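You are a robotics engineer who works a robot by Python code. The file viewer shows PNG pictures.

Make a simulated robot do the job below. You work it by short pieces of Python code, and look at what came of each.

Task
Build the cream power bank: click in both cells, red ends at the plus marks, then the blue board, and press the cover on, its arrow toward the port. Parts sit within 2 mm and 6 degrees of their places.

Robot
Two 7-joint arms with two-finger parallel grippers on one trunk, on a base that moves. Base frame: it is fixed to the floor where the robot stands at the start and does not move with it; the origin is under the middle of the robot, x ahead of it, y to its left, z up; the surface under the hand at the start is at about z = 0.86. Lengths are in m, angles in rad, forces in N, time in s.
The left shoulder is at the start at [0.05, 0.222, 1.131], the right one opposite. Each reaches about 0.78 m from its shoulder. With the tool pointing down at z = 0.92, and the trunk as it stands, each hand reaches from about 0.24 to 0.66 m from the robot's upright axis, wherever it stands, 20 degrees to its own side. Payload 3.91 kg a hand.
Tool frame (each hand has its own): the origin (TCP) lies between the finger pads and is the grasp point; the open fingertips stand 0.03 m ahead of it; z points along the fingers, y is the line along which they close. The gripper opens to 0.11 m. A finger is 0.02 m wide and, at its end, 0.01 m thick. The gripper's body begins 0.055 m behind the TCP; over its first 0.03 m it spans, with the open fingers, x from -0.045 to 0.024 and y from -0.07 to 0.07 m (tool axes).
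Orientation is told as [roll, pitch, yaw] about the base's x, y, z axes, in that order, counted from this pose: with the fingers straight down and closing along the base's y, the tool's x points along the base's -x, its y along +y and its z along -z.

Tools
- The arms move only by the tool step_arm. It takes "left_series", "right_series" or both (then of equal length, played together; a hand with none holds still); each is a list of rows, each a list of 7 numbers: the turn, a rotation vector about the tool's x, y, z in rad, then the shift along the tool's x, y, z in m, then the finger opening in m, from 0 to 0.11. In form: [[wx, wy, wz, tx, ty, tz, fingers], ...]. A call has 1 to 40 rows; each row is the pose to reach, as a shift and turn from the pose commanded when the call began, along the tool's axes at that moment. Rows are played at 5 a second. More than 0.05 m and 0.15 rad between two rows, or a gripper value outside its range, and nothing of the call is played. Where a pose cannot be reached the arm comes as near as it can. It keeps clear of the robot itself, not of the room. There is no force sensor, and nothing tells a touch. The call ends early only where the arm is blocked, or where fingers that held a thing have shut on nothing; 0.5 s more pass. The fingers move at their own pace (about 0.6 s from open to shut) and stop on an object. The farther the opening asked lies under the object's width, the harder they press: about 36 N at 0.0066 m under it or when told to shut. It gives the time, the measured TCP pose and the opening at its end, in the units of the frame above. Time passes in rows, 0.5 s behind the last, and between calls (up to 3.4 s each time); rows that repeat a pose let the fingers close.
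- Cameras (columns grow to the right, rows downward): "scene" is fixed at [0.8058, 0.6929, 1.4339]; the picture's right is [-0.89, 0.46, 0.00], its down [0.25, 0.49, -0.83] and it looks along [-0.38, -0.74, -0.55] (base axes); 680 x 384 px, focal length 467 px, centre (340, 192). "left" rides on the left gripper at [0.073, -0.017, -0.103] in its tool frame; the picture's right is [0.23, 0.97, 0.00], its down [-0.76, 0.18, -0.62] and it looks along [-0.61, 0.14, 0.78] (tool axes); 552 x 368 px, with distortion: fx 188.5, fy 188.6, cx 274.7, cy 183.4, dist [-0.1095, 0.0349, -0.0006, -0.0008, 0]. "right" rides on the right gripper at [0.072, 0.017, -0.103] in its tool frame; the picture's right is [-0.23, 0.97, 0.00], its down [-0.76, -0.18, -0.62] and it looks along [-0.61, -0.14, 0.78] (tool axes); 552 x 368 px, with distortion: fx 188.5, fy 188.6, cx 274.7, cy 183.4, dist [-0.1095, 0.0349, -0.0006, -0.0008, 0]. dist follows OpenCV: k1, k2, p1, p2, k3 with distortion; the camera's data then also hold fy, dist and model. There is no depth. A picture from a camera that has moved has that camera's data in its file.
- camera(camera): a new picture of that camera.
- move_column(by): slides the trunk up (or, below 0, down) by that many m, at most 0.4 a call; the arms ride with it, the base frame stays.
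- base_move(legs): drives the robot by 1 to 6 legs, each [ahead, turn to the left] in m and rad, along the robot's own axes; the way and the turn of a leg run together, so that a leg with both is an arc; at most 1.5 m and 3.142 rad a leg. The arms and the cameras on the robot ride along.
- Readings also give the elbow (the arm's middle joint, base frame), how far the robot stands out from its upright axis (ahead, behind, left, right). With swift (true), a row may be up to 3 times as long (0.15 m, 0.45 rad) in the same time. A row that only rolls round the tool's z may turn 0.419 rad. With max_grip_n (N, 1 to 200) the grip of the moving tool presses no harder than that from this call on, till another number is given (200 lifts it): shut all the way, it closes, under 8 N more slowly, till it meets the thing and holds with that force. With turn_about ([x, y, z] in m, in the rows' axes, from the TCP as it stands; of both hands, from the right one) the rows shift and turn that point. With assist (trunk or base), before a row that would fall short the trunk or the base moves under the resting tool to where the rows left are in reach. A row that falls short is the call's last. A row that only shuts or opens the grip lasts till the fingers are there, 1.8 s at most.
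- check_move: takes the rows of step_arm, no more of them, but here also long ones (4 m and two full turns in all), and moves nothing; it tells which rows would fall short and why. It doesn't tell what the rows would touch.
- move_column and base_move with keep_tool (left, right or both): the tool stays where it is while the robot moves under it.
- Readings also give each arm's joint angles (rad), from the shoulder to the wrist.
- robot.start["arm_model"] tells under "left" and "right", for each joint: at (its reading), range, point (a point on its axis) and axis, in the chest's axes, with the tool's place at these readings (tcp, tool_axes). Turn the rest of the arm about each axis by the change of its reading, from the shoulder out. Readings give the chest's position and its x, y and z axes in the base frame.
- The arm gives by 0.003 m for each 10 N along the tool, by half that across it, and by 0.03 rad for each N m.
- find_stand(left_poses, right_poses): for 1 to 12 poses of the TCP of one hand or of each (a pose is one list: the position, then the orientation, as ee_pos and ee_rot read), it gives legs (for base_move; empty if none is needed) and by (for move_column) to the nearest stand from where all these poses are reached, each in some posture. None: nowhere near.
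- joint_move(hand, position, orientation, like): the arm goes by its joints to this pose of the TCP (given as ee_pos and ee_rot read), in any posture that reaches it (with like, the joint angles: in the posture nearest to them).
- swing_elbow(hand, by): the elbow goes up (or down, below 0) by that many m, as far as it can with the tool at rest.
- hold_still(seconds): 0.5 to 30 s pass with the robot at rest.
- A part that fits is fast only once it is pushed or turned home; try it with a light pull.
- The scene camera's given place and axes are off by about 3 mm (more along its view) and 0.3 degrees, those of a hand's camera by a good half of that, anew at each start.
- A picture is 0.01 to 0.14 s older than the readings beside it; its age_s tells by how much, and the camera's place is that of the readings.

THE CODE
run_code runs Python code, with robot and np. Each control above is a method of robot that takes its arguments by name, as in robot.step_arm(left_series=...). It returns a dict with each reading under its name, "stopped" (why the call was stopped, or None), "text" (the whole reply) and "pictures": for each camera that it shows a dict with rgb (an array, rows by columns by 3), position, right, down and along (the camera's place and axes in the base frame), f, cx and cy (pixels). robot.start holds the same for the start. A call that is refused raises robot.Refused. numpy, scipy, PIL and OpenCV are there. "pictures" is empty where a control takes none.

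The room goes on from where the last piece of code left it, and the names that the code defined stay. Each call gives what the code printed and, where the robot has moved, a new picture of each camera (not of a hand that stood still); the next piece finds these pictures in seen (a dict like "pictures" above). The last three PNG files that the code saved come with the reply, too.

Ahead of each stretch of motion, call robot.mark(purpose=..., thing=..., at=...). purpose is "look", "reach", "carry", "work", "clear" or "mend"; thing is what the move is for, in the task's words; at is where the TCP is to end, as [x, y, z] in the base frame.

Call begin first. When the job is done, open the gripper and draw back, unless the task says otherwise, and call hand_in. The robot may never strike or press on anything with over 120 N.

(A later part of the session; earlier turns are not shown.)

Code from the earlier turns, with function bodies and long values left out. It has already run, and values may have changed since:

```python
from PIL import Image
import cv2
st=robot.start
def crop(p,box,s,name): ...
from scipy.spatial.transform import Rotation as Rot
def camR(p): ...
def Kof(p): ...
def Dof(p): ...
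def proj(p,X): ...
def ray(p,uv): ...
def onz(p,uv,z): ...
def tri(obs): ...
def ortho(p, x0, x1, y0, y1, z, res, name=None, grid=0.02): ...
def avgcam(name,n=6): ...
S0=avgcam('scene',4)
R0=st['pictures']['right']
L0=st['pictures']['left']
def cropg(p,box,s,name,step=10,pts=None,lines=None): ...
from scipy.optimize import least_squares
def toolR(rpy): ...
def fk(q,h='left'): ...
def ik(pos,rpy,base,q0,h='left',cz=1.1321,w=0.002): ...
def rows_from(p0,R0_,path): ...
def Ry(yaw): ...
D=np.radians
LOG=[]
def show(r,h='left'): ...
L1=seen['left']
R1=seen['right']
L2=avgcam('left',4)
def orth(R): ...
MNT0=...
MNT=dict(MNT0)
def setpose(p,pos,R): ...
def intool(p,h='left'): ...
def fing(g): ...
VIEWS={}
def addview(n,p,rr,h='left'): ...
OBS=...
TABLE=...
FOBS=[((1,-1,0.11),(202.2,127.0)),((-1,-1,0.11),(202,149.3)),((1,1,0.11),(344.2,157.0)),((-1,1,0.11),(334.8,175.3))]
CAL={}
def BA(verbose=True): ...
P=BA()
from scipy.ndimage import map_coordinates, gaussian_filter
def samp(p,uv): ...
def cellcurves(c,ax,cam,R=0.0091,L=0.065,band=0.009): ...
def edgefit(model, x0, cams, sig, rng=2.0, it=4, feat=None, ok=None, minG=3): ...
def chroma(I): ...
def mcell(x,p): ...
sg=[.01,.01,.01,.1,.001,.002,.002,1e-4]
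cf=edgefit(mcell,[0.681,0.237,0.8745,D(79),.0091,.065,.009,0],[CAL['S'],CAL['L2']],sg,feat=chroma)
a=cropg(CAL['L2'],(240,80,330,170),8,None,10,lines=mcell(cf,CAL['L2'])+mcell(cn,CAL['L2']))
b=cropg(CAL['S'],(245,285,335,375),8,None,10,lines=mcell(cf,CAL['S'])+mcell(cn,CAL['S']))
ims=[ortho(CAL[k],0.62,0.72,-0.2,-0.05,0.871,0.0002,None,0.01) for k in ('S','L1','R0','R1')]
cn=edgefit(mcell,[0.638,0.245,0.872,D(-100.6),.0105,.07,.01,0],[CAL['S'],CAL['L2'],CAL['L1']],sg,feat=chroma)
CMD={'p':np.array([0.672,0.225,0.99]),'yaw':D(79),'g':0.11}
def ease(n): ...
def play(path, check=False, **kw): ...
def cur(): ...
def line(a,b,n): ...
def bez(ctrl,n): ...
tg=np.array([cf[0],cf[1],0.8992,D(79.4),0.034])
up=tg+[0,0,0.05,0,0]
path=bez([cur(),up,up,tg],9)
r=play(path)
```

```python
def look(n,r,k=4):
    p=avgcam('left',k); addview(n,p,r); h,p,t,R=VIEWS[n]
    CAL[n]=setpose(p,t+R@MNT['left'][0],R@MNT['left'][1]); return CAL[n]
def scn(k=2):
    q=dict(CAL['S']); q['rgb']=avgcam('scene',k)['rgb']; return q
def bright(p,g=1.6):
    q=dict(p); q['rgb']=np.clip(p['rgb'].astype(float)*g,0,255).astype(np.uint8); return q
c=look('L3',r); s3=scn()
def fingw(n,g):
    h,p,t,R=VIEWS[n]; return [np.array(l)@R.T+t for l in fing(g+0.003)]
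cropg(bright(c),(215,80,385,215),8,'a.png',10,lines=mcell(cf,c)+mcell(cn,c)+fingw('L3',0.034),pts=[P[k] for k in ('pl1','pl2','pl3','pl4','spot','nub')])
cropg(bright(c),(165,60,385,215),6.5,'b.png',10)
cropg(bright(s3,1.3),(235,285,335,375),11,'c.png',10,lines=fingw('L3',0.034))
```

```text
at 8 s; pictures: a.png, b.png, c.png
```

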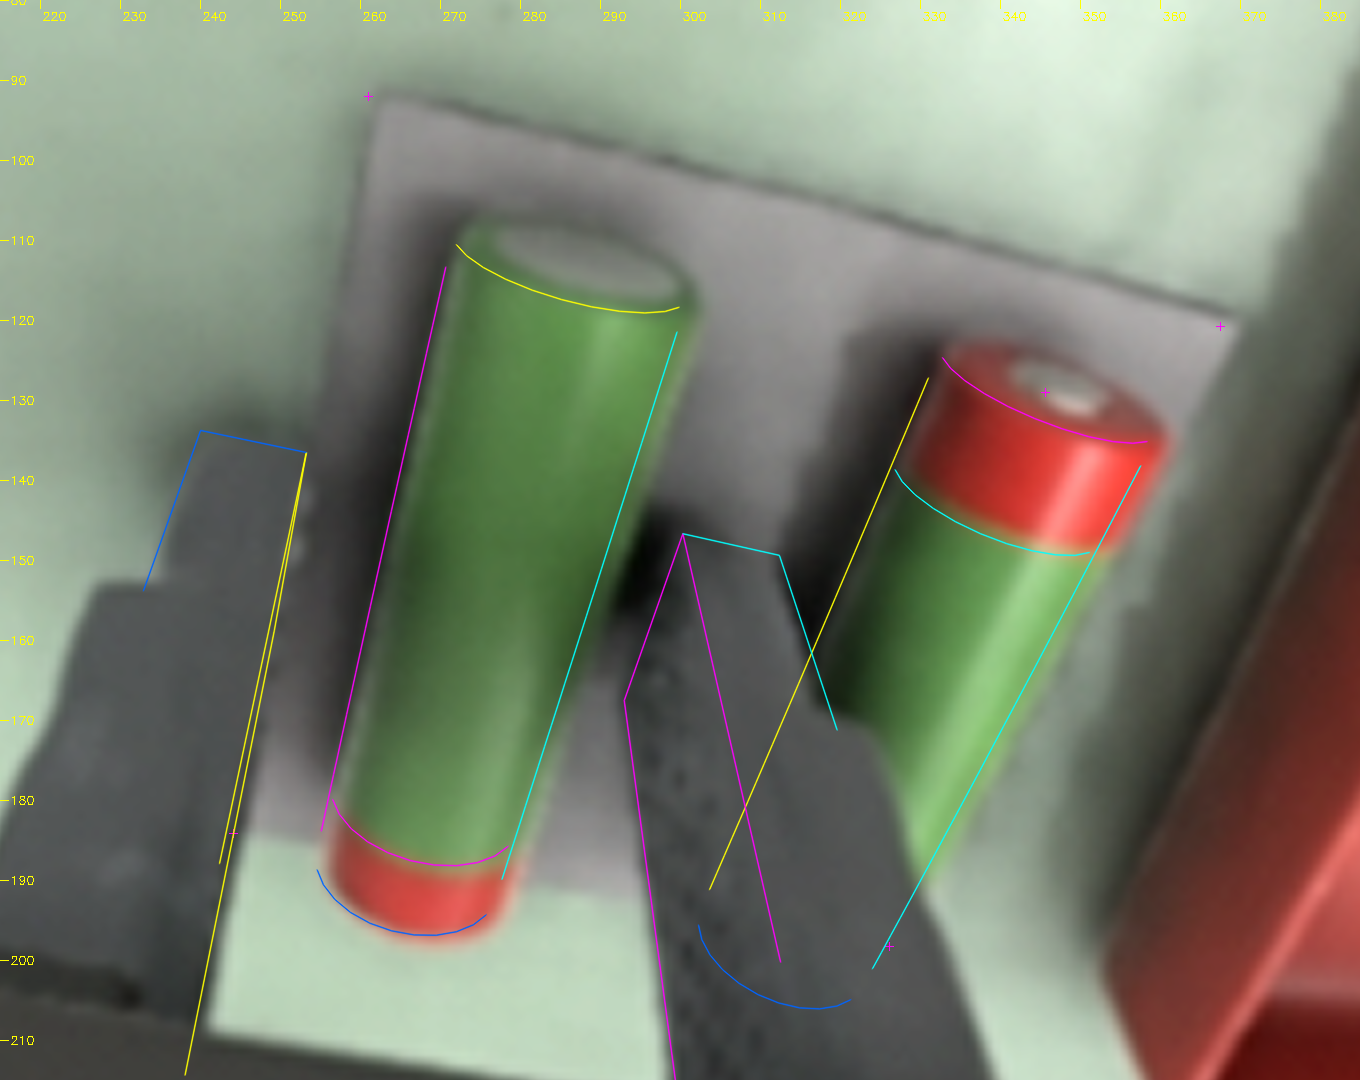

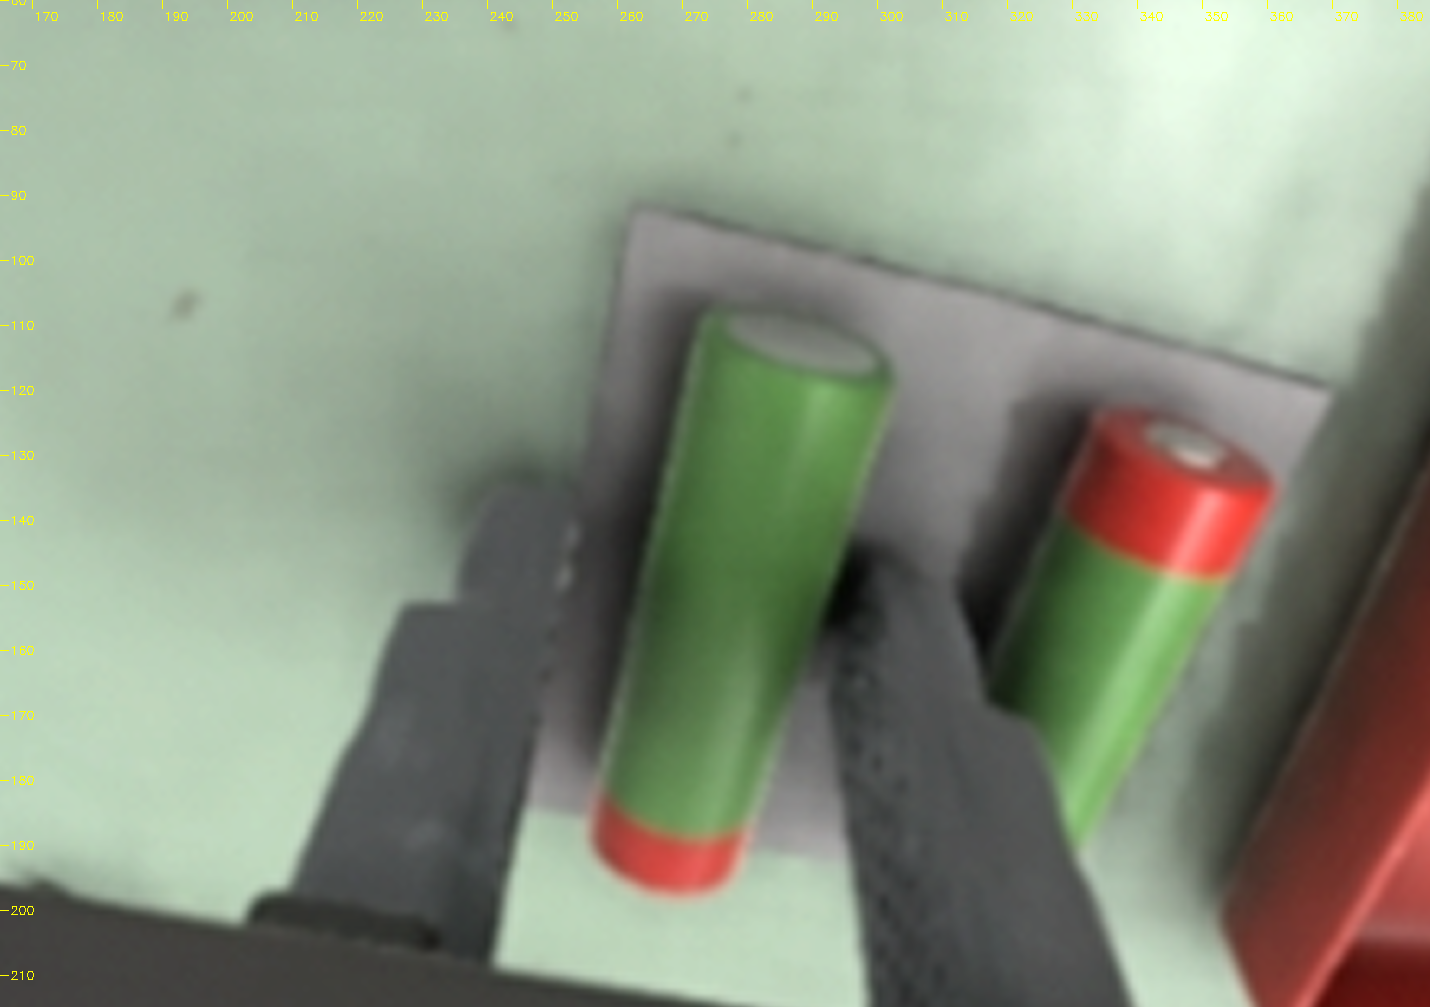

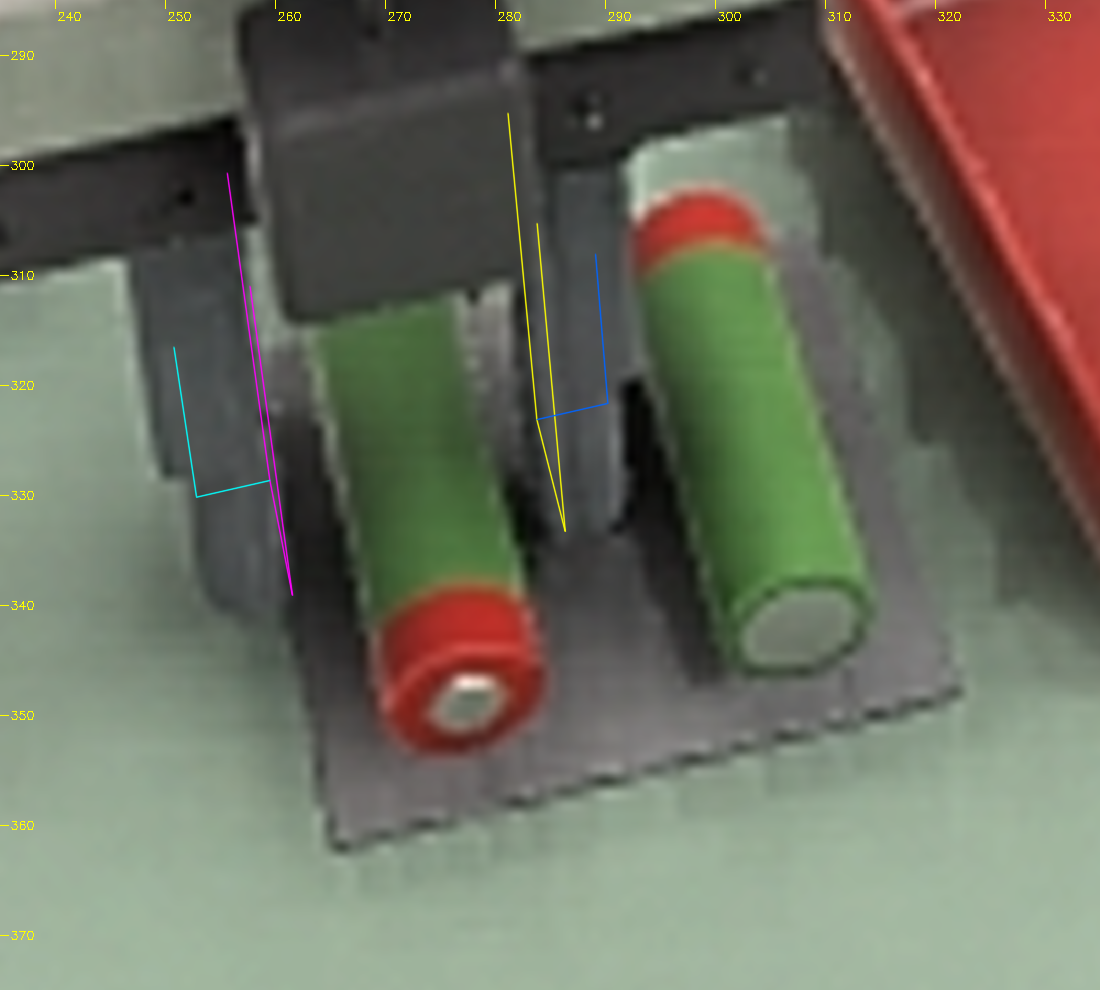

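```python
import inspect
OBS['pl1']['L3']=(262.3,91.2);OBS['pl4']['L3']=(370.2,120.0);OBS['spot']['L3']=(193.3,106.8);OBS['nub']['L3']=(347.6,128.2)
OBS['cfm']={'L2':(272.6,96.3),'L3':(288.3,112.8)}
FOBS+= [((1,1,0.034),(300.3,146.8)),((-1,1,0.034),(293.3,166.8))]
SP=0.0006
def BA(verbose=True):
    vn=list(VIEWS); pn=list(OBS)
    def unpack(x):
        C={}; M={}
        for i,h in enumerate(('left','right')):
            M[h]=(MNT0[h][0]+x[6*i:6*i+3],Rot.from_rotvec(x[6*i+3:6*i+6]).as_matrix()@MNT0[h][1])
        C['S']=setpose(S0,S0['position']+x[12:15],Rot.from_rotvec(x[15:18]).as_matrix()@camR(S0))
        for i,n in enumerate(vn):
            h,p,t,R=VIEWS[n]; d=x[21+6*i:27+6*i]
            R=Rot.from_rotvec(d[3:]).as_matrix()@R; t=t+d[:3]
            C[n]=setpose(p,t+R@M[h][0],R@M[h][1])
        P=dict(zip(pn,x[21+6*len(vn):].reshape(-1,3)))
        return M,C,P
    byv={}
    for k in pn:
        for v,uv in OBS[k].items(): byv.setdefault(v,[]).append((k,uv))
    def f(x):
        M,C,P=unpack(x); res=[]
        for v,l in byv.items():
            res.append(((proj(C[v],np.array([P[k] for k,_ in l]))-np.array([uv for _,uv in l]))/0.3).ravel())
        ct=setpose(L0,*M['left'])
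        for (sx,sy,g),uv in FOBS: res.append((proj(ct,[sx*(0.01+x[20]),sy*(g/2+x[19]),0.03])-uv)/0.3)
        res.append([(P[k][2]-x[18]-dz)/0.0005 for k,dz in TABLE.items()])
        res+= [x[0:3]/0.0018,x[3:6]/0.003,x[6:9]/0.0018,x[9:12]/0.003,x[12:15]/0.004,x[15:18]/0.005,[x[19]/0.002,x[20]/0.0005]]
        for i in range(len(vn)): res+=[x[21+6*i:24+6*i]/SP,x[24+6*i:27+6*i]/0.0018]
        return np.concatenate([np.ravel(a) for a in res])
    x=np.zeros(21+6*len(vn)+3*len(pn)); x[18]=0.86
    _,C,_=unpack(x)
    x[21+6*len(vn):]=np.concatenate([tri([(C[v],uv) for v,uv in OBS[k].items()])[0] for k in pn])
    r=least_squares(f,x,x_scale=0.001,loss='soft_l1',f_scale=2)
    M,C,P=unpack(r.x); sd=np.sqrt(np.diag(np.linalg.inv(r.jac.T@r.jac)))
    MNT.update(M); CAL.update(C)
    print('cost',r.cost,len(r.fun)-len(x)); print('left',r.x[:6],sd[:6]);print('right',r.x[6:12]);print('scene',r.x[12:18]);print('table,gap,w',r.x[18:21],sd[18:21])
    for i,n in enumerate(vn): print(n,np.round(r.x[21+6*i:27+6*i]*1000,1),end='; ')
    print()
    if verbose:
        for k in pn:
            if verbose is True or k in verbose: print(k,P[k],{v:np.round(proj(C[v],P[k])-uv,1).tolist() for v,uv in OBS[k].items()})
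    return P
P=BA(['pl1','pl4','spot','nub','cfm'])
cf=edgefit(mcell,[0.681,0.237,0.872,D(79.4),.0105,.07,.01,0],[CAL['S'],CAL['L2'],CAL['L3']],sg,feat=chroma)
cn=edgefit(mcell,[0.638,0.245,0.872,D(-100.6),.0105,.07,.01,0],[CAL['S'],CAL['L2'],CAL['L1']],sg,feat=chroma)
```

```text
cost 26.747573959741153 79
left [-0.0008  0.0004  0.0011 -0.0007 -0.0002 -0.0001] [0.0005 0.0003 0.0007 0.0018 0.0022 0.0015]
right [ 0.001   0.0003 -0.001   0.0008  0.0014  0.0013]
scene [ 0.0013  0.     -0.0027  0.0039  0.0019 -0.0022]
table,gap,w [ 0.8605  0.0016 -0.0005] [0.0011 0.0003 0.0001]
L0 [ 0.3  0.1  0.2 -0.  -1.2  0.6]; R0 [-0.1  0.   0.1 -0.3  0.5 -0.5]; L1 [-0.2 -0.1 -0.1 -0.   1.  -0.3]; R1 [ 0.  0.  0. -0. -0. -0.]; L2 [-0.5 -0.4  0.1 -0.3  0.2  2. ]; L3 [ 0.5  0.4 -0.2  0.1 -0.3 -0.4]; 
pl1 [0.6922 0.192  0.8616] {'S': [0.0, 0.1], 'L2': [-0.2, 0.1], 'L3': [0.1, -0.1]}
pl4 [0.6098 0.2076 0.862 ] {'S': [0.4, 0.1], 'L2': [0.1, -0.3], 'L3': [-0.2, 0.0]}
spot [0.7435 0.2046 0.8601] {'S': [0.1, -0.2], 'L2': [-0.1, 0.1], 'L3': [-0.0, -0.0]}
nub [0.6312 0.2104 0.8751] {'L2': [-0.0, 0.1], 'L1': [-0.3, -0.0], 'R0': [-0.1, 0.1], 'L3': [0.0, 0.0]}
cfm [0.6745 0.201  0.8784] {'L2': [0.1, -0.1], 'L3': [-0.0, 0.0]}
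n 236 med px 0.21 x [0.6805 0.2362 0.8735 1.3873 0.0103 0.0694 0.0097 0.    ]
n 237 med px 0.2 x [ 0.6372  0.2439  0.875  -1.7561  0.0102  0.0688  0.0111 -0.    ]
at 8 s; pictures: none, as the robot has not moved
```

```python
def play(path,check=False,**kw):
    R0_=Ry(CMD['yaw'])
    rows=[[0.,0.,float(-(w[3]-CMD['yaw']))]+[float(v) for v in R0_.T@(np.array(w[:3])-CMD['p'])]+[float(w[4])] for w in path]
    if check: print(robot.check_move(left_series=rows)['text']); return
    r=robot.step_arm(left_series=rows,**kw); w=path[-1]
    CMD.update(p=np.array(w[:3],float),yaw=float(w[3]),g=float(w[4])); show(r)
    print('   cmd',CMD['p'],round(CMD['yaw'],4),'err mm',np.round((np.array(r['left_ee_pos'])-CMD['p'])*1000,1))
    if r['stopped']: print(r['text'])
    return r
g0=np.array([0.6802,0.2366,0.9003,D(79.4),0.0])
r=play([g0+[0,0,0,0,0.026],g0],max_grip_n=30)
if 0.016<r['left_finger_gap']<0.023:
    robot.mark(purpose='carry',thing='first cell',at=[0.681,-0.117,0.902])
    e=np.array([0.678,-0.025,0.952,D(-30),0])
    n=24
    path=bez([g0,g0+[0,0,0.07,0,0],g0+[0,0,0.08,0,0],[0.675,0.08,0.96,0,0],e],n)
    s=np.clip((np.arange(1,n+1)-5)/(n-5),0,1); 
    v=np.minimum(np.minimum(np.arange(1,n-4)/4,1),np.arange(n-5,0,-1)/4); s=np.r_[np.zeros(5),np.cumsum(v)/v.sum()]
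    for w,si in zip(path,s): w[3]=g0[3]+(e[3]-g0[3])*si
    print(np.array(path)[:9])
    r=play(path)
```

```text
t 9.4 stopped None pos [0.681, 0.2359, 0.9] rot [0.0, -0.001, 1.386] gap 0.0199 q [1.522, 1.388, -1.646, 1.583, 1.56, -1.45, 2.012] chest [0.1129, -0.0248, 1.1297] base [0.1125, -0.0269, -0.435]
   cmd [0.6802 0.2366 0.9003] 1.3858 err mm [ 0.8 -0.7 -0.3]
[[0.6802 0.2366 0.9015 1.3858 0.    ]
 [0.6802 0.2366 0.905  1.3858 0.    ]
 [0.6802 0.2366 0.9104 1.3858 0.    ]
 [0.6802 0.2364 0.9175 1.3858 0.    ]
 [0.6802 0.236  0.9255 1.3858 0.    ]
 [0.6801 0.2348 0.934  1.356  0.    ]
 [0.6801 0.2324 0.9422 1.2963 0.    ]
 [0.6799 0.2282 0.9497 1.2068 0.    ]
 [0.6798 0.2215 0.956  1.0874 0.    ]]
t 14.7 stopped None pos [0.6789, -0.0254, 0.9533] rot [0.001, 0.0, -0.525] gap 0.0199 q [1.635, 0.742, -1.63, 1.454, 1.618, -1.56, 0.618] chest [0.1129, -0.0248, 1.1294] base [0.1125, -0.0269, -0.435]
   cmd [ 0.678 -0.025  0.952] -0.5236 err mm [ 0.9 -0.4  1.3]
at 15 s; pictures: scene, left
```

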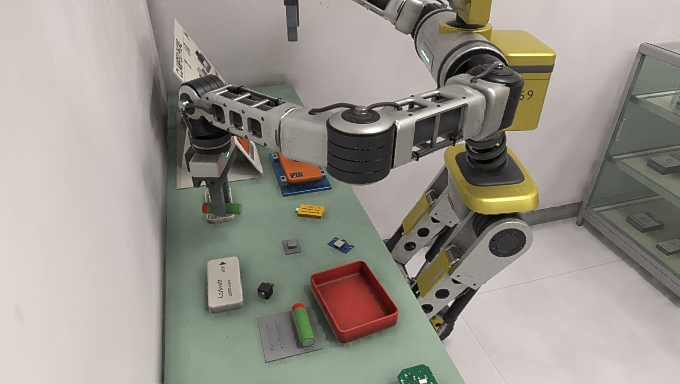

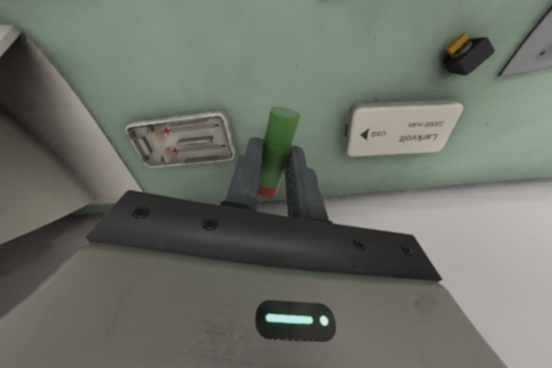

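```python
c=look('L4',r,8); s4=scn()
cropg(bright(c,1.4),(115,100,245,178),11,'a.png',10,pts=[P['pf'],P['pn']])
ortho(bright(c,1.4),0.615,0.715,-0.2,-0.055,0.872,0.0001,'b.png',0.01)
cropg(bright(c,1.2),(335,90,475,168),10,'c.png',10,pts=[P['arrow']])
```

```text
at 15 s; pictures: a.png, b.png, c.png
```

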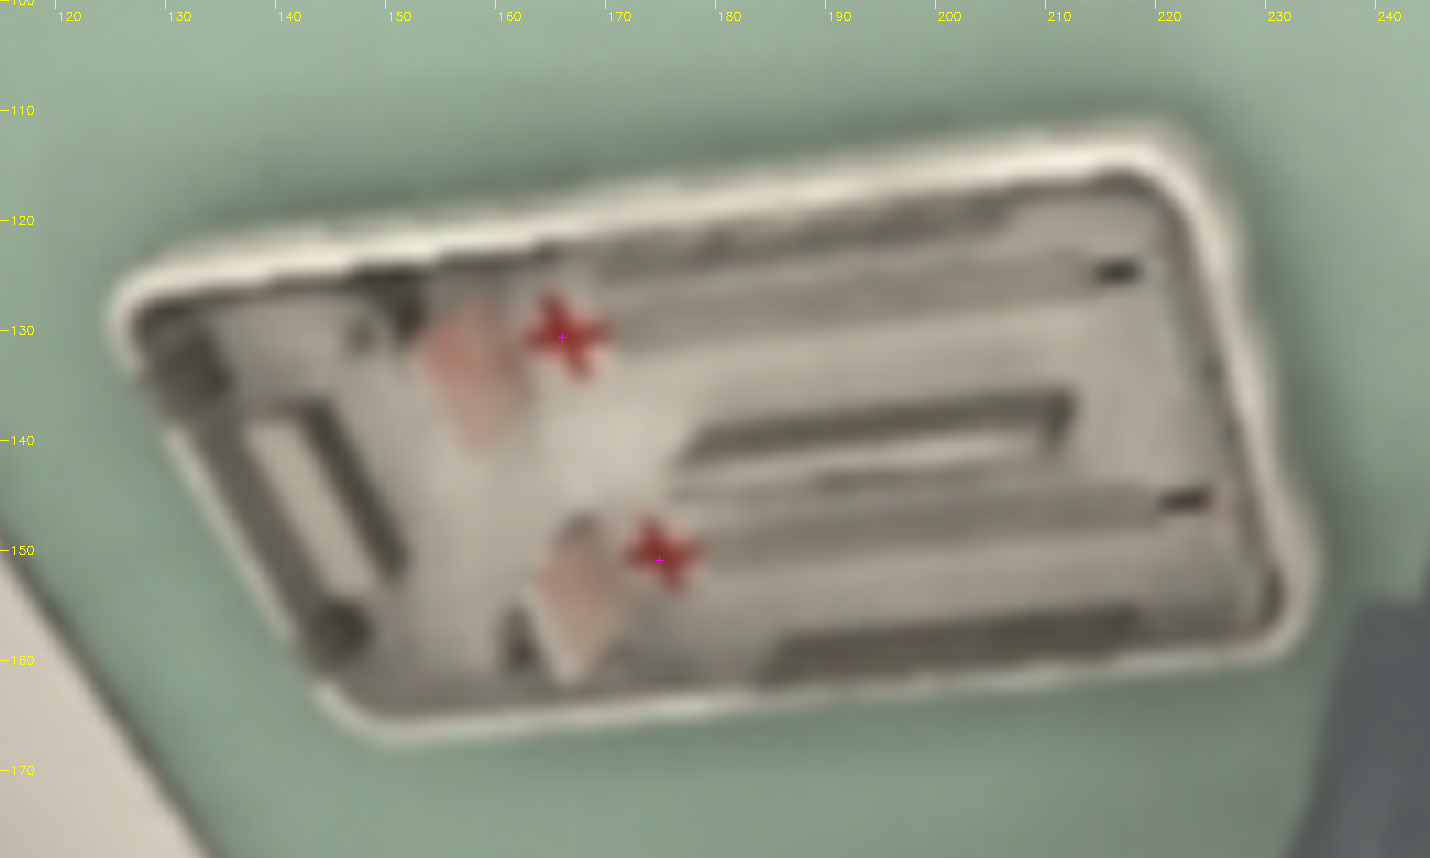

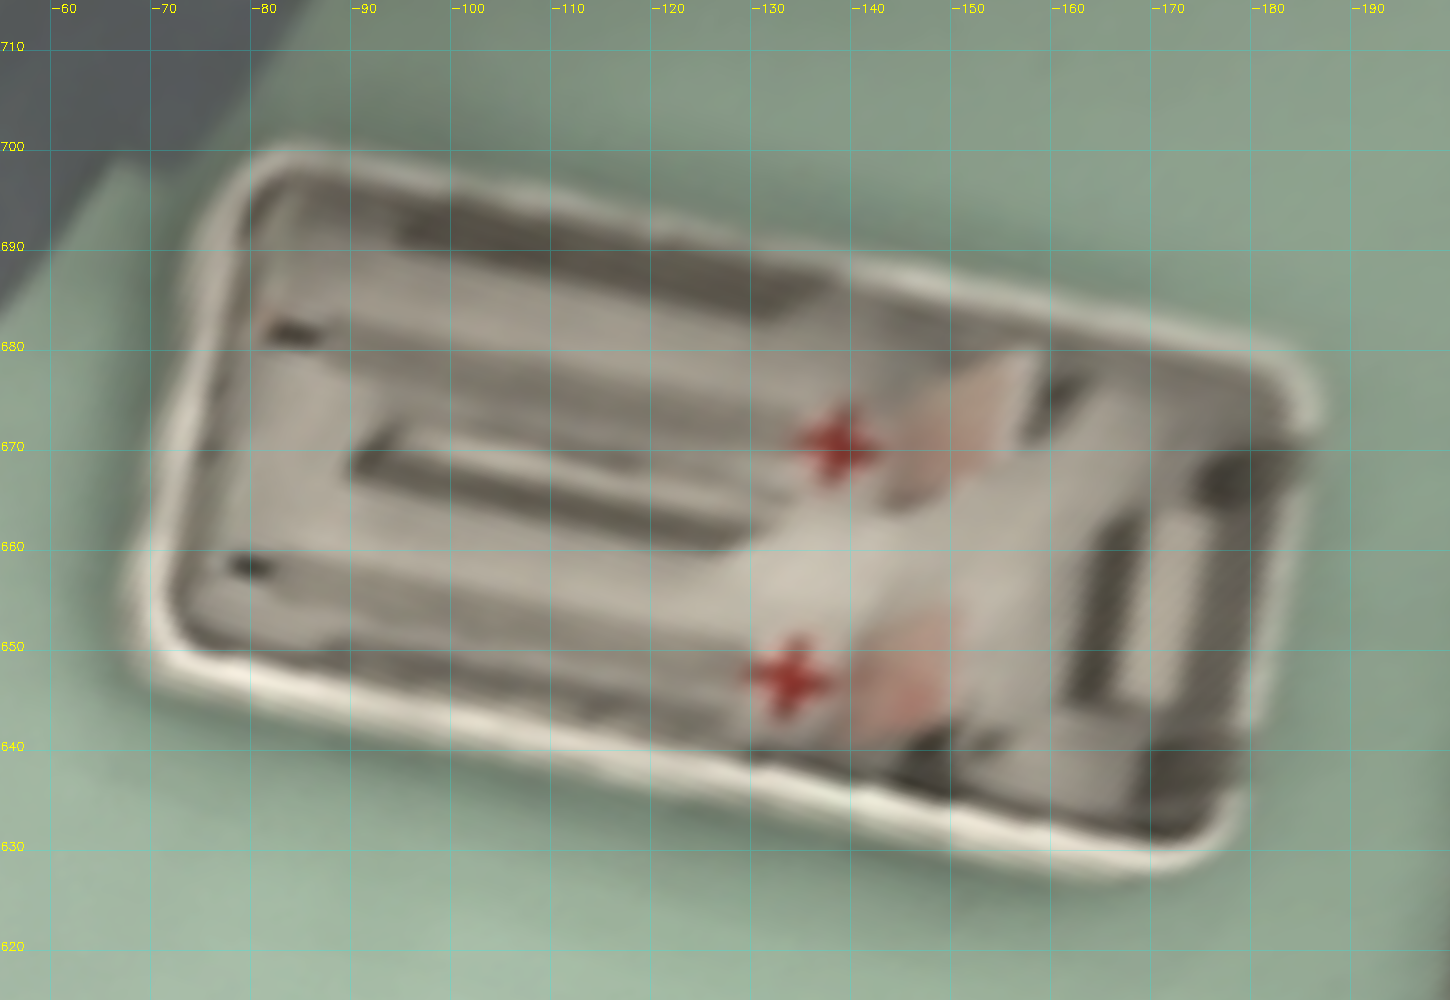

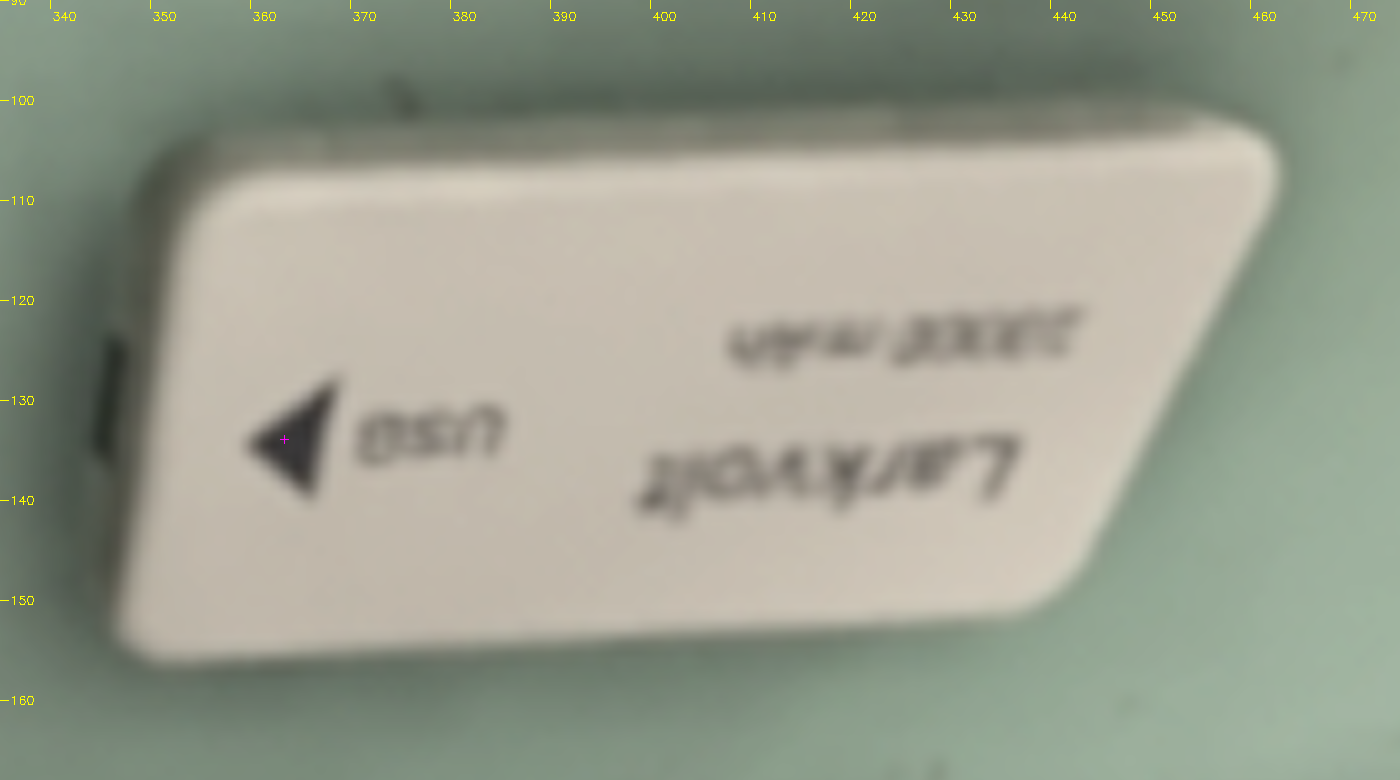

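```python
OBS['pf']['L4']=(175.2,150.6);OBS['pn']['L4']=(166.4,130.5);OBS['arrow']['L4']=(364.8,133.9)
OBS['mf']={'L4':(222.7,145.5)};OBS['mn']={'L4':(216.5,124.7)}
mf=OBS.pop('mf');mn=OBS.pop('mn')
P=BA(['pf','pn','arrow'])
def rrect(L,W,r,n=20,m=5):
    out=[]
    a,b=L/2-r,W/2-r
    out.append(np.stack([np.linspace(-a,a,2*n),np.full(2*n,W/2)],1)); out.append(np.stack([np.linspace(-a,a,2*n),np.full(2*n,-W/2)],1))
    out.append(np.stack([np.full(n,L/2),np.linspace(-b,b,n)],1)); out.append(np.stack([np.full(n,-L/2),np.linspace(-b,b,n)],1))
    th=np.linspace(0,np.pi/2,m)
    for sx in (1,-1):
        for sy in (1,-1): out.append(np.stack([sx*(a+r*np.cos(th)),sy*(b+r*np.sin(th))],1))
    return out
def place(xy,c,yaw,z):
    xy=np.atleast_2d(xy); cs,sn=np.cos(yaw),np.sin(yaw)
    return np.stack([c[0]+cs*xy[:,0]-sn*xy[:,1],c[1]+sn*xy[:,0]+cs*xy[:,1],np.full(len(xy),z)],1)
def mrim(x,p): return [place(c,x[:2],x[3],x[2]) for c in rrect(x[4],x[5],x[6])]
def ridgefit(model,x0,cams,sig,rng=1.6,it=4,ok=None):
    x0=np.array(x0,float); x=x0.copy(); sig=np.array(sig,float)
    for k in range(it):
        T=[]
        for p in cams:
            cv=model(x,p); uv=np.concatenate([proj(p,c) for c in cv])
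            t=np.concatenate([np.gradient(proj(p,c),axis=0) for c in cv]); t/=np.linalg.norm(t,axis=1)[:,None]+1e-12
            n=np.stack([-t[:,1],t[:,0]],1); s=np.arange(-rng,rng+.01,0.1)
            G=samp(p,uv[:,None]+s[None,:,None]*n[:,None])[...,0]; j=G.argmax(1)
            w=(j>0)&(j<len(s)-1)&(G.max(1)-np.maximum(G[:,0],G[:,-1])>2)
            if ok: w&=ok(p,uv)
            T.append((uv+s[j][:,None]*n,n,w))
        def f(x):
            res=[(x-x0)/sig]
            for p,(e,n,w) in zip(cams,T):
                uv=np.concatenate([proj(p,c) for c in model(x,p)]); res.append((((uv-e)*n).sum(1)/0.3)[w])
            return np.concatenate(res)
        r=least_squares(f,x,loss='cauchy',x_scale=sig); x=r.x
    e=r.fun[len(x):]*0.3
    print('n',len(e),'med px',np.round(np.median(abs(e)),2),'x',x,np.degrees(x[3]))
    return x
sh=ridgefit(mrim,[0.6645,-0.128,0.872,D(-101.6),0.108,0.051,0.006],[CAL['S'],CAL['L4']],[.005,.005,.005,.05,.005,.005,.002])
def orthoF(p,fr,z,ur=(-0.065,0.065),vr=(-0.035,0.035),res=0.0001,grid=0.005,al=0.2):
    # frame fr=(x,y,yaw): picture right=+u, up=+v
    us=np.arange(ur[0],ur[1],res); vs=np.arange(vr[1],vr[0],-res); U,V=np.meshgrid(us,vs)
    X=place(np.stack([U.ravel(),V.ravel()],1),fr[:2],fr[2],z).reshape(U.shape+(3,))
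    uv=proj(p,X).astype(np.float32)
    im=np.ascontiguousarray(cv2.remap(p['rgb'].astype(np.uint8),uv[...,0],uv[...,1],cv2.INTER_CUBIC))
    if grid:
        ov=im.copy()
        gu=np.arange(np.ceil(ur[0]/grid)*grid,ur[1],grid);gv=np.arange(np.ceil(vr[0]/grid)*grid,vr[1],grid)
        for g in gu: c=int(round((g-ur[0])/res)); cv2.line(ov,(c,0),(c,im.shape[0]),(0,255,255),1)
        for g in gv: c=int(round((vr[1]-g)/res)); cv2.line(ov,(0,c),(im.shape[1],c),(0,255,255),1)
        im=cv2.addWeighted(ov,al,im,1-al,0)
        for g in gu: cv2.putText(im,'%.0f'%(g*1000),(int(round((g-ur[0])/res)),12),0,0.4,(255,255,0),1)
        for g in gv: cv2.putText(im,'%.0f'%(g*1000),(0,int(round((vr[1]-g)/res))),0,0.4,(255,255,0),1)
    return im
def loc(X,fr):
    d=np.array(X[:2])-fr[:2]; cs,sn=np.cos(fr[2]),np.sin(fr[2]); return np.round(1000*np.array([cs*d[0]+sn*d[1],-sn*d[0]+cs*d[1],X[2]]),1)
FR=np.array([sh[0],sh[1],sh[3]])
c=CAL['L4']
print('plus',loc(P['pf'],FR),loc(P['pn'],FR),'minus',loc(onz(c,mf['L4'],P['pf'][2]),FR),loc(onz(c,mn['L4'],P['pf'][2]),FR))
print('cam',loc(c['position'],FR),loc(CAL['S']['position'],FR))
Image.fromarray(np.vstack([orthoF(bright(c,1.4),FR,0.8625,ur=(-0.065,0.08)),orthoF(bright(CAL['S'],1.2),FR,0.8625,ur=(-0.065,0.08))])).save('a.png')
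ct=intool(VIEWS['L4'][1])
def mcellT(x,p): return cellcurves(x[:3],np.array([np.cos(x[3]),np.sin(x[3]),x[7]]),p['position'],x[4],x[5],x[6])
ch=edgefit(mcellT,[0,0,0.0265,np.pi,.0105,.0695,.01,0],[ct],[.003,.001,.001,.02,.0002,.0003,.001,.02],feat=chroma)
cropg(bright(ct),(225,90,335,210),9,'b.png',10,lines=mcellT(ch,ct)+fing(0.023))
cropg(s4,(190,170,260,235),14,'c.png')
```

```text
cost 27.57088064169253 85
left [-0.0009  0.0004  0.0013 -0.0009 -0.0007 -0.0005] [0.0005 0.0003 0.0007 0.0018 0.0021 0.0015]
right [ 0.0009  0.0005 -0.0008  0.0007  0.0012  0.001 ]
scene [ 0.0012 -0.0001 -0.0033  0.0036  0.0021 -0.0021]
table,gap,w [ 0.8607  0.0015 -0.0005] [0.001  0.0003 0.0001]
L0 [ 0.4  0.1  0.2 -0.  -1.2  0.6]; R0 [-0.1  0.1  0.1 -0.3  0.4 -0.4]; L1 [-0.2  0.1 -0.1  0.2  1.  -0.1]; R1 [-0. -0. -0. -0.  0. -0.]; L2 [-0.6 -0.3  0.2 -0.2  0.1  2.1]; L3 [ 0.4  0.5 -0.1  0.1 -0.3 -0.5]; L4 [ 0.  -0.4 -0.2 -0.4  0.   0. ]; 
arrow [0.709  0.0621 0.8769] {'S': [-0.0, -0.0], 'R0': [0.1, 0.1], 'L1': [0.2, -0.0], 'L4': [-0.1, -0.0]}
pf [ 0.6736 -0.1456  0.8633] {'S': [0.2, 0.1], 'R0': [-0.1, 0.1], 'L4': [0.0, 0.0]}
pn [ 0.649  -0.1404  0.8633] {'S': [0.0, 0.0], 'R0': [-0.1, 0.1], 'L4': [0.0, -0.0]}
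n 268 med px 0.1 x [ 0.6641 -0.1278  0.8727 -1.7717  0.1098  0.052   0.0077] -101.5121153668711
plus [ 15.5  12.9 863.3] [ 15.3 -12.3 863.3] minus [-42.6  12.7 863.3] [-42.2 -12.  863.3]
cam [-110.1  -79.5 1054.8] [-832.7  -23.7 1430.6]
n 72 med px 0.27 x [ 0.0043 -0.001   0.0179  3.1229  0.0089  0.0695  0.0101  0.0753]
at 15 s; pictures: a.png, b.png, c.png
```

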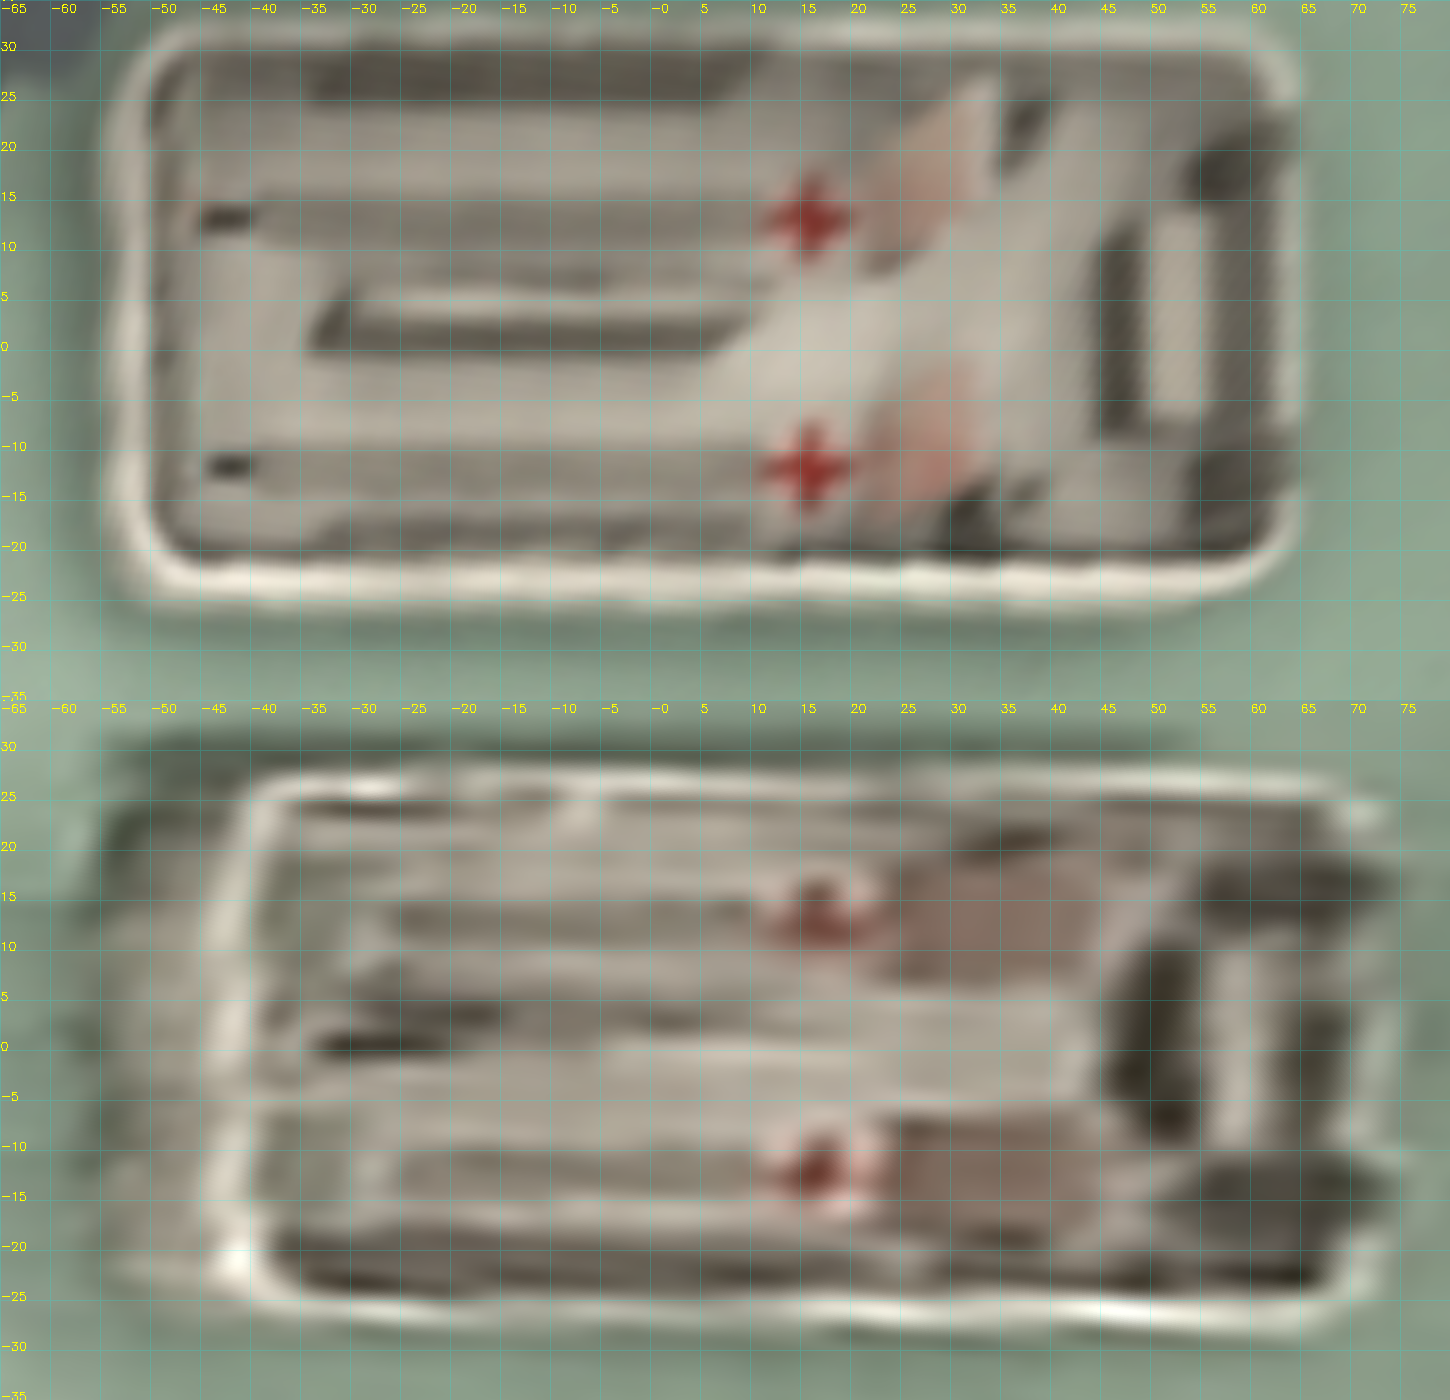

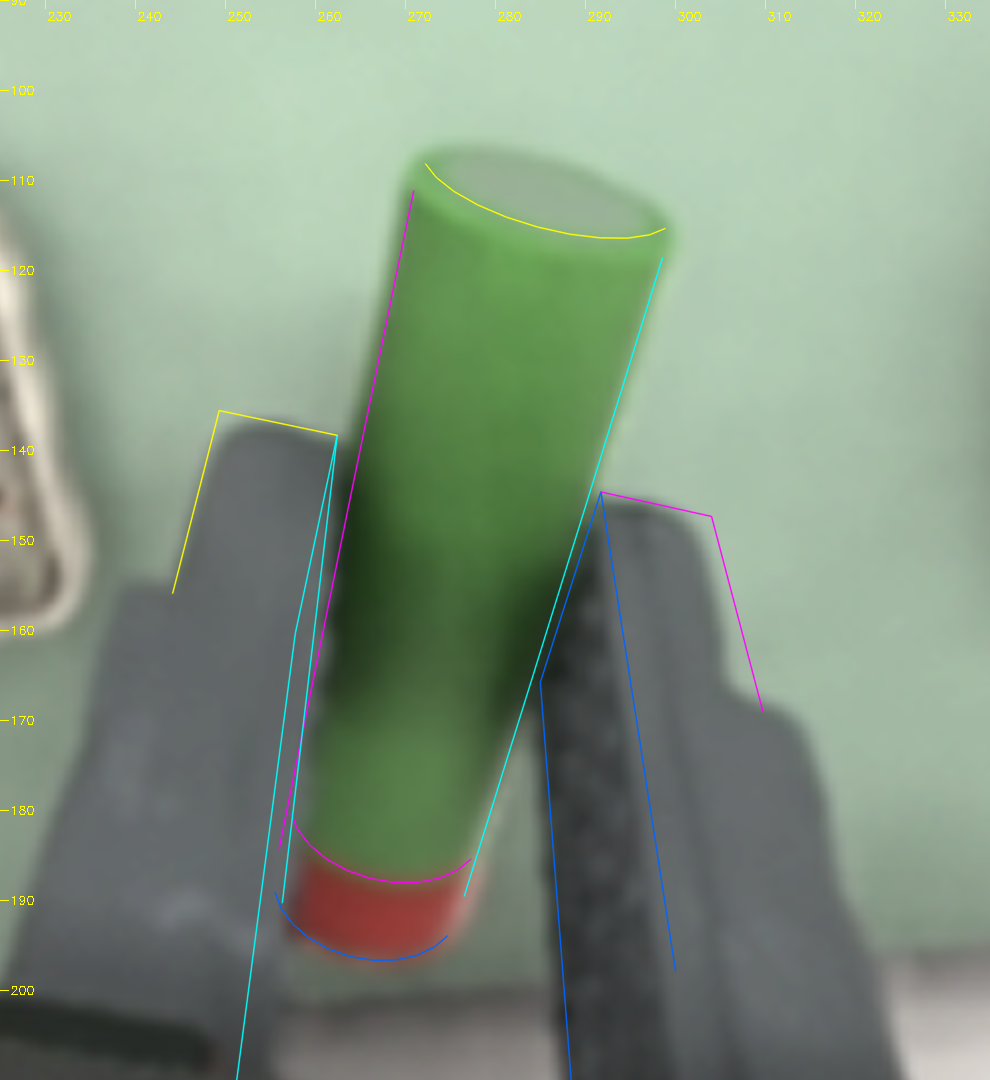

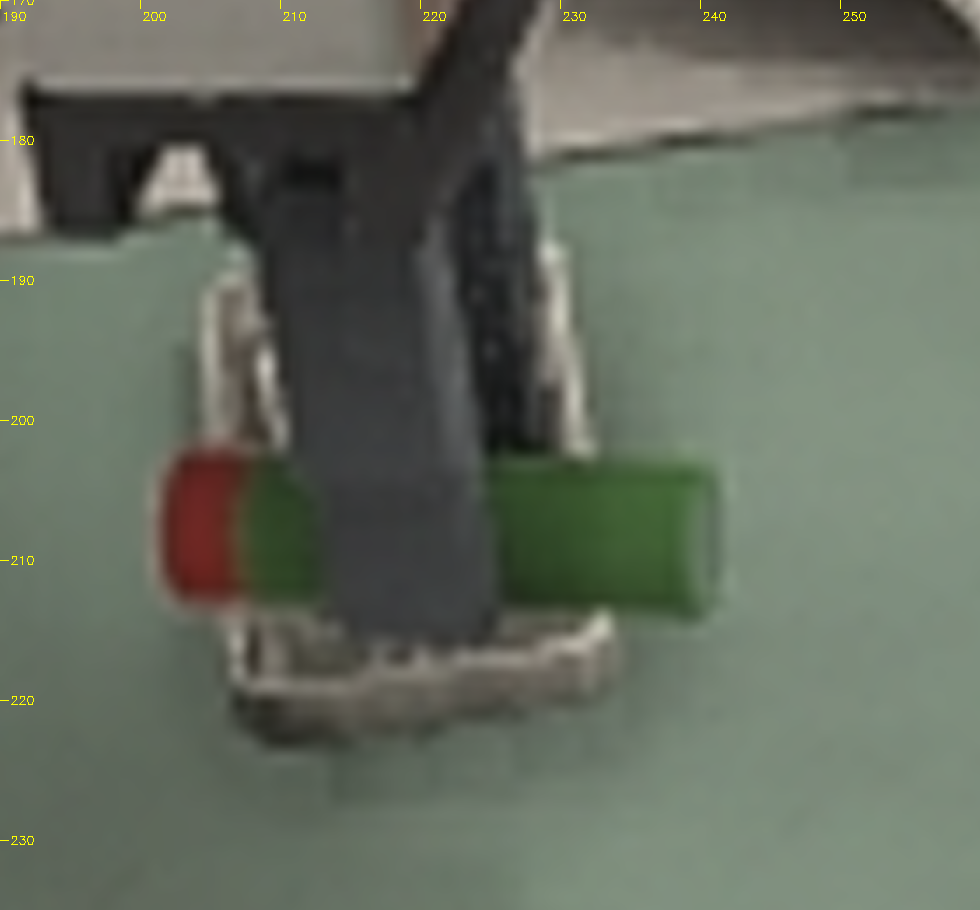

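```python
def disk(c,ax,R,n=24):
    ax=ax/np.linalg.norm(ax); e1=np.cross(ax,[0,0,1.]);e1/=np.linalg.norm(e1);e2=np.cross(ax,e1);th=np.linspace(0,2*np.pi,n)[:,None]
    return c+R*(np.cos(th)*e1+np.sin(th)*e2)
def mcell2(x,p):
    ax=np.array([np.cos(x[3]),np.sin(x[3]),x[7]]);cv=cellcurves(x[:3],ax,p['position'],x[4],x[5],x[6])
    cv[2]=disk(x[:3]-ax*x[5]/2,ax,x[8]); return cv
ch=edgefit(mcell2,[0,0,0.026,np.pi,.0103,.0695,.01,0,0.0085],[ct],[.003,.001,.00003,.02,.0005,.001,.001,.001,.001],feat=chroma)
h,p_,t4,R4=VIEWS['L4']
sT=setpose(s4,R4.T@(CAL['S']['position']-t4),R4.T@camR(CAL['S']))
a=cropg(bright(ct),(235,95,325,205),8,None,10,lines=mcell2(ch,ct));b=cropg(bright(sT),(195,180,250,235),16,None,10,lines=mcell2(ch,sT))
Image.fromarray(np.hstack([a,b])).save('a.png')
def W(u,v,z,fr=None):
    fr=FR if fr is None else fr
    return place([[u/1000,v/1000]],fr[:2],fr[2],z)[0]
print(W(-13.9+ch[0]*1000,12.6,0.917))
if abs(ch[0])<0.002:
    tg=np.r_[W(-13.9+ch[0]*1000,12.6,0.917),FR[2],0]
    n=16
    path=bez([cur(),np.r_[0.679,-0.09,0.952,0,0],tg+[0,0,0.03,0,0],tg],n)
    v=np.minimum(np.minimum(np.arange(1,14)/3,1),np.arange(13,0,-1)/4); s=np.r_[np.cumsum(v)/v.sum(),np.ones(n-13)]
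    y0=CMD['yaw']
    for w,si in zip(path,s): w[3]=y0+(tg[3]-y0)*si
    r=play(path)
```

```text
n 83 med px 0.33 x [-0.0005 -0.0001  0.026   3.1354  0.0097  0.0695  0.0099 -0.      0.0075]
[ 0.6793 -0.1163  0.917 ]
t 18.1 stopped None pos [0.6806, -0.1165, 0.9173] rot [-0.002, 0.001, -1.768] gap 0.0199 q [1.538, 0.443, -1.6, 1.175, 1.56, -1.522, -0.604] chest [0.1119, -0.0254, 1.1324] base [0.1125, -0.0269, -0.435]
   cmd [ 0.6793 -0.1163  0.917 ] -1.7717 err mm [ 1.3 -0.2  0.3]
at 18 s; pictures: scene, left, a.png
```

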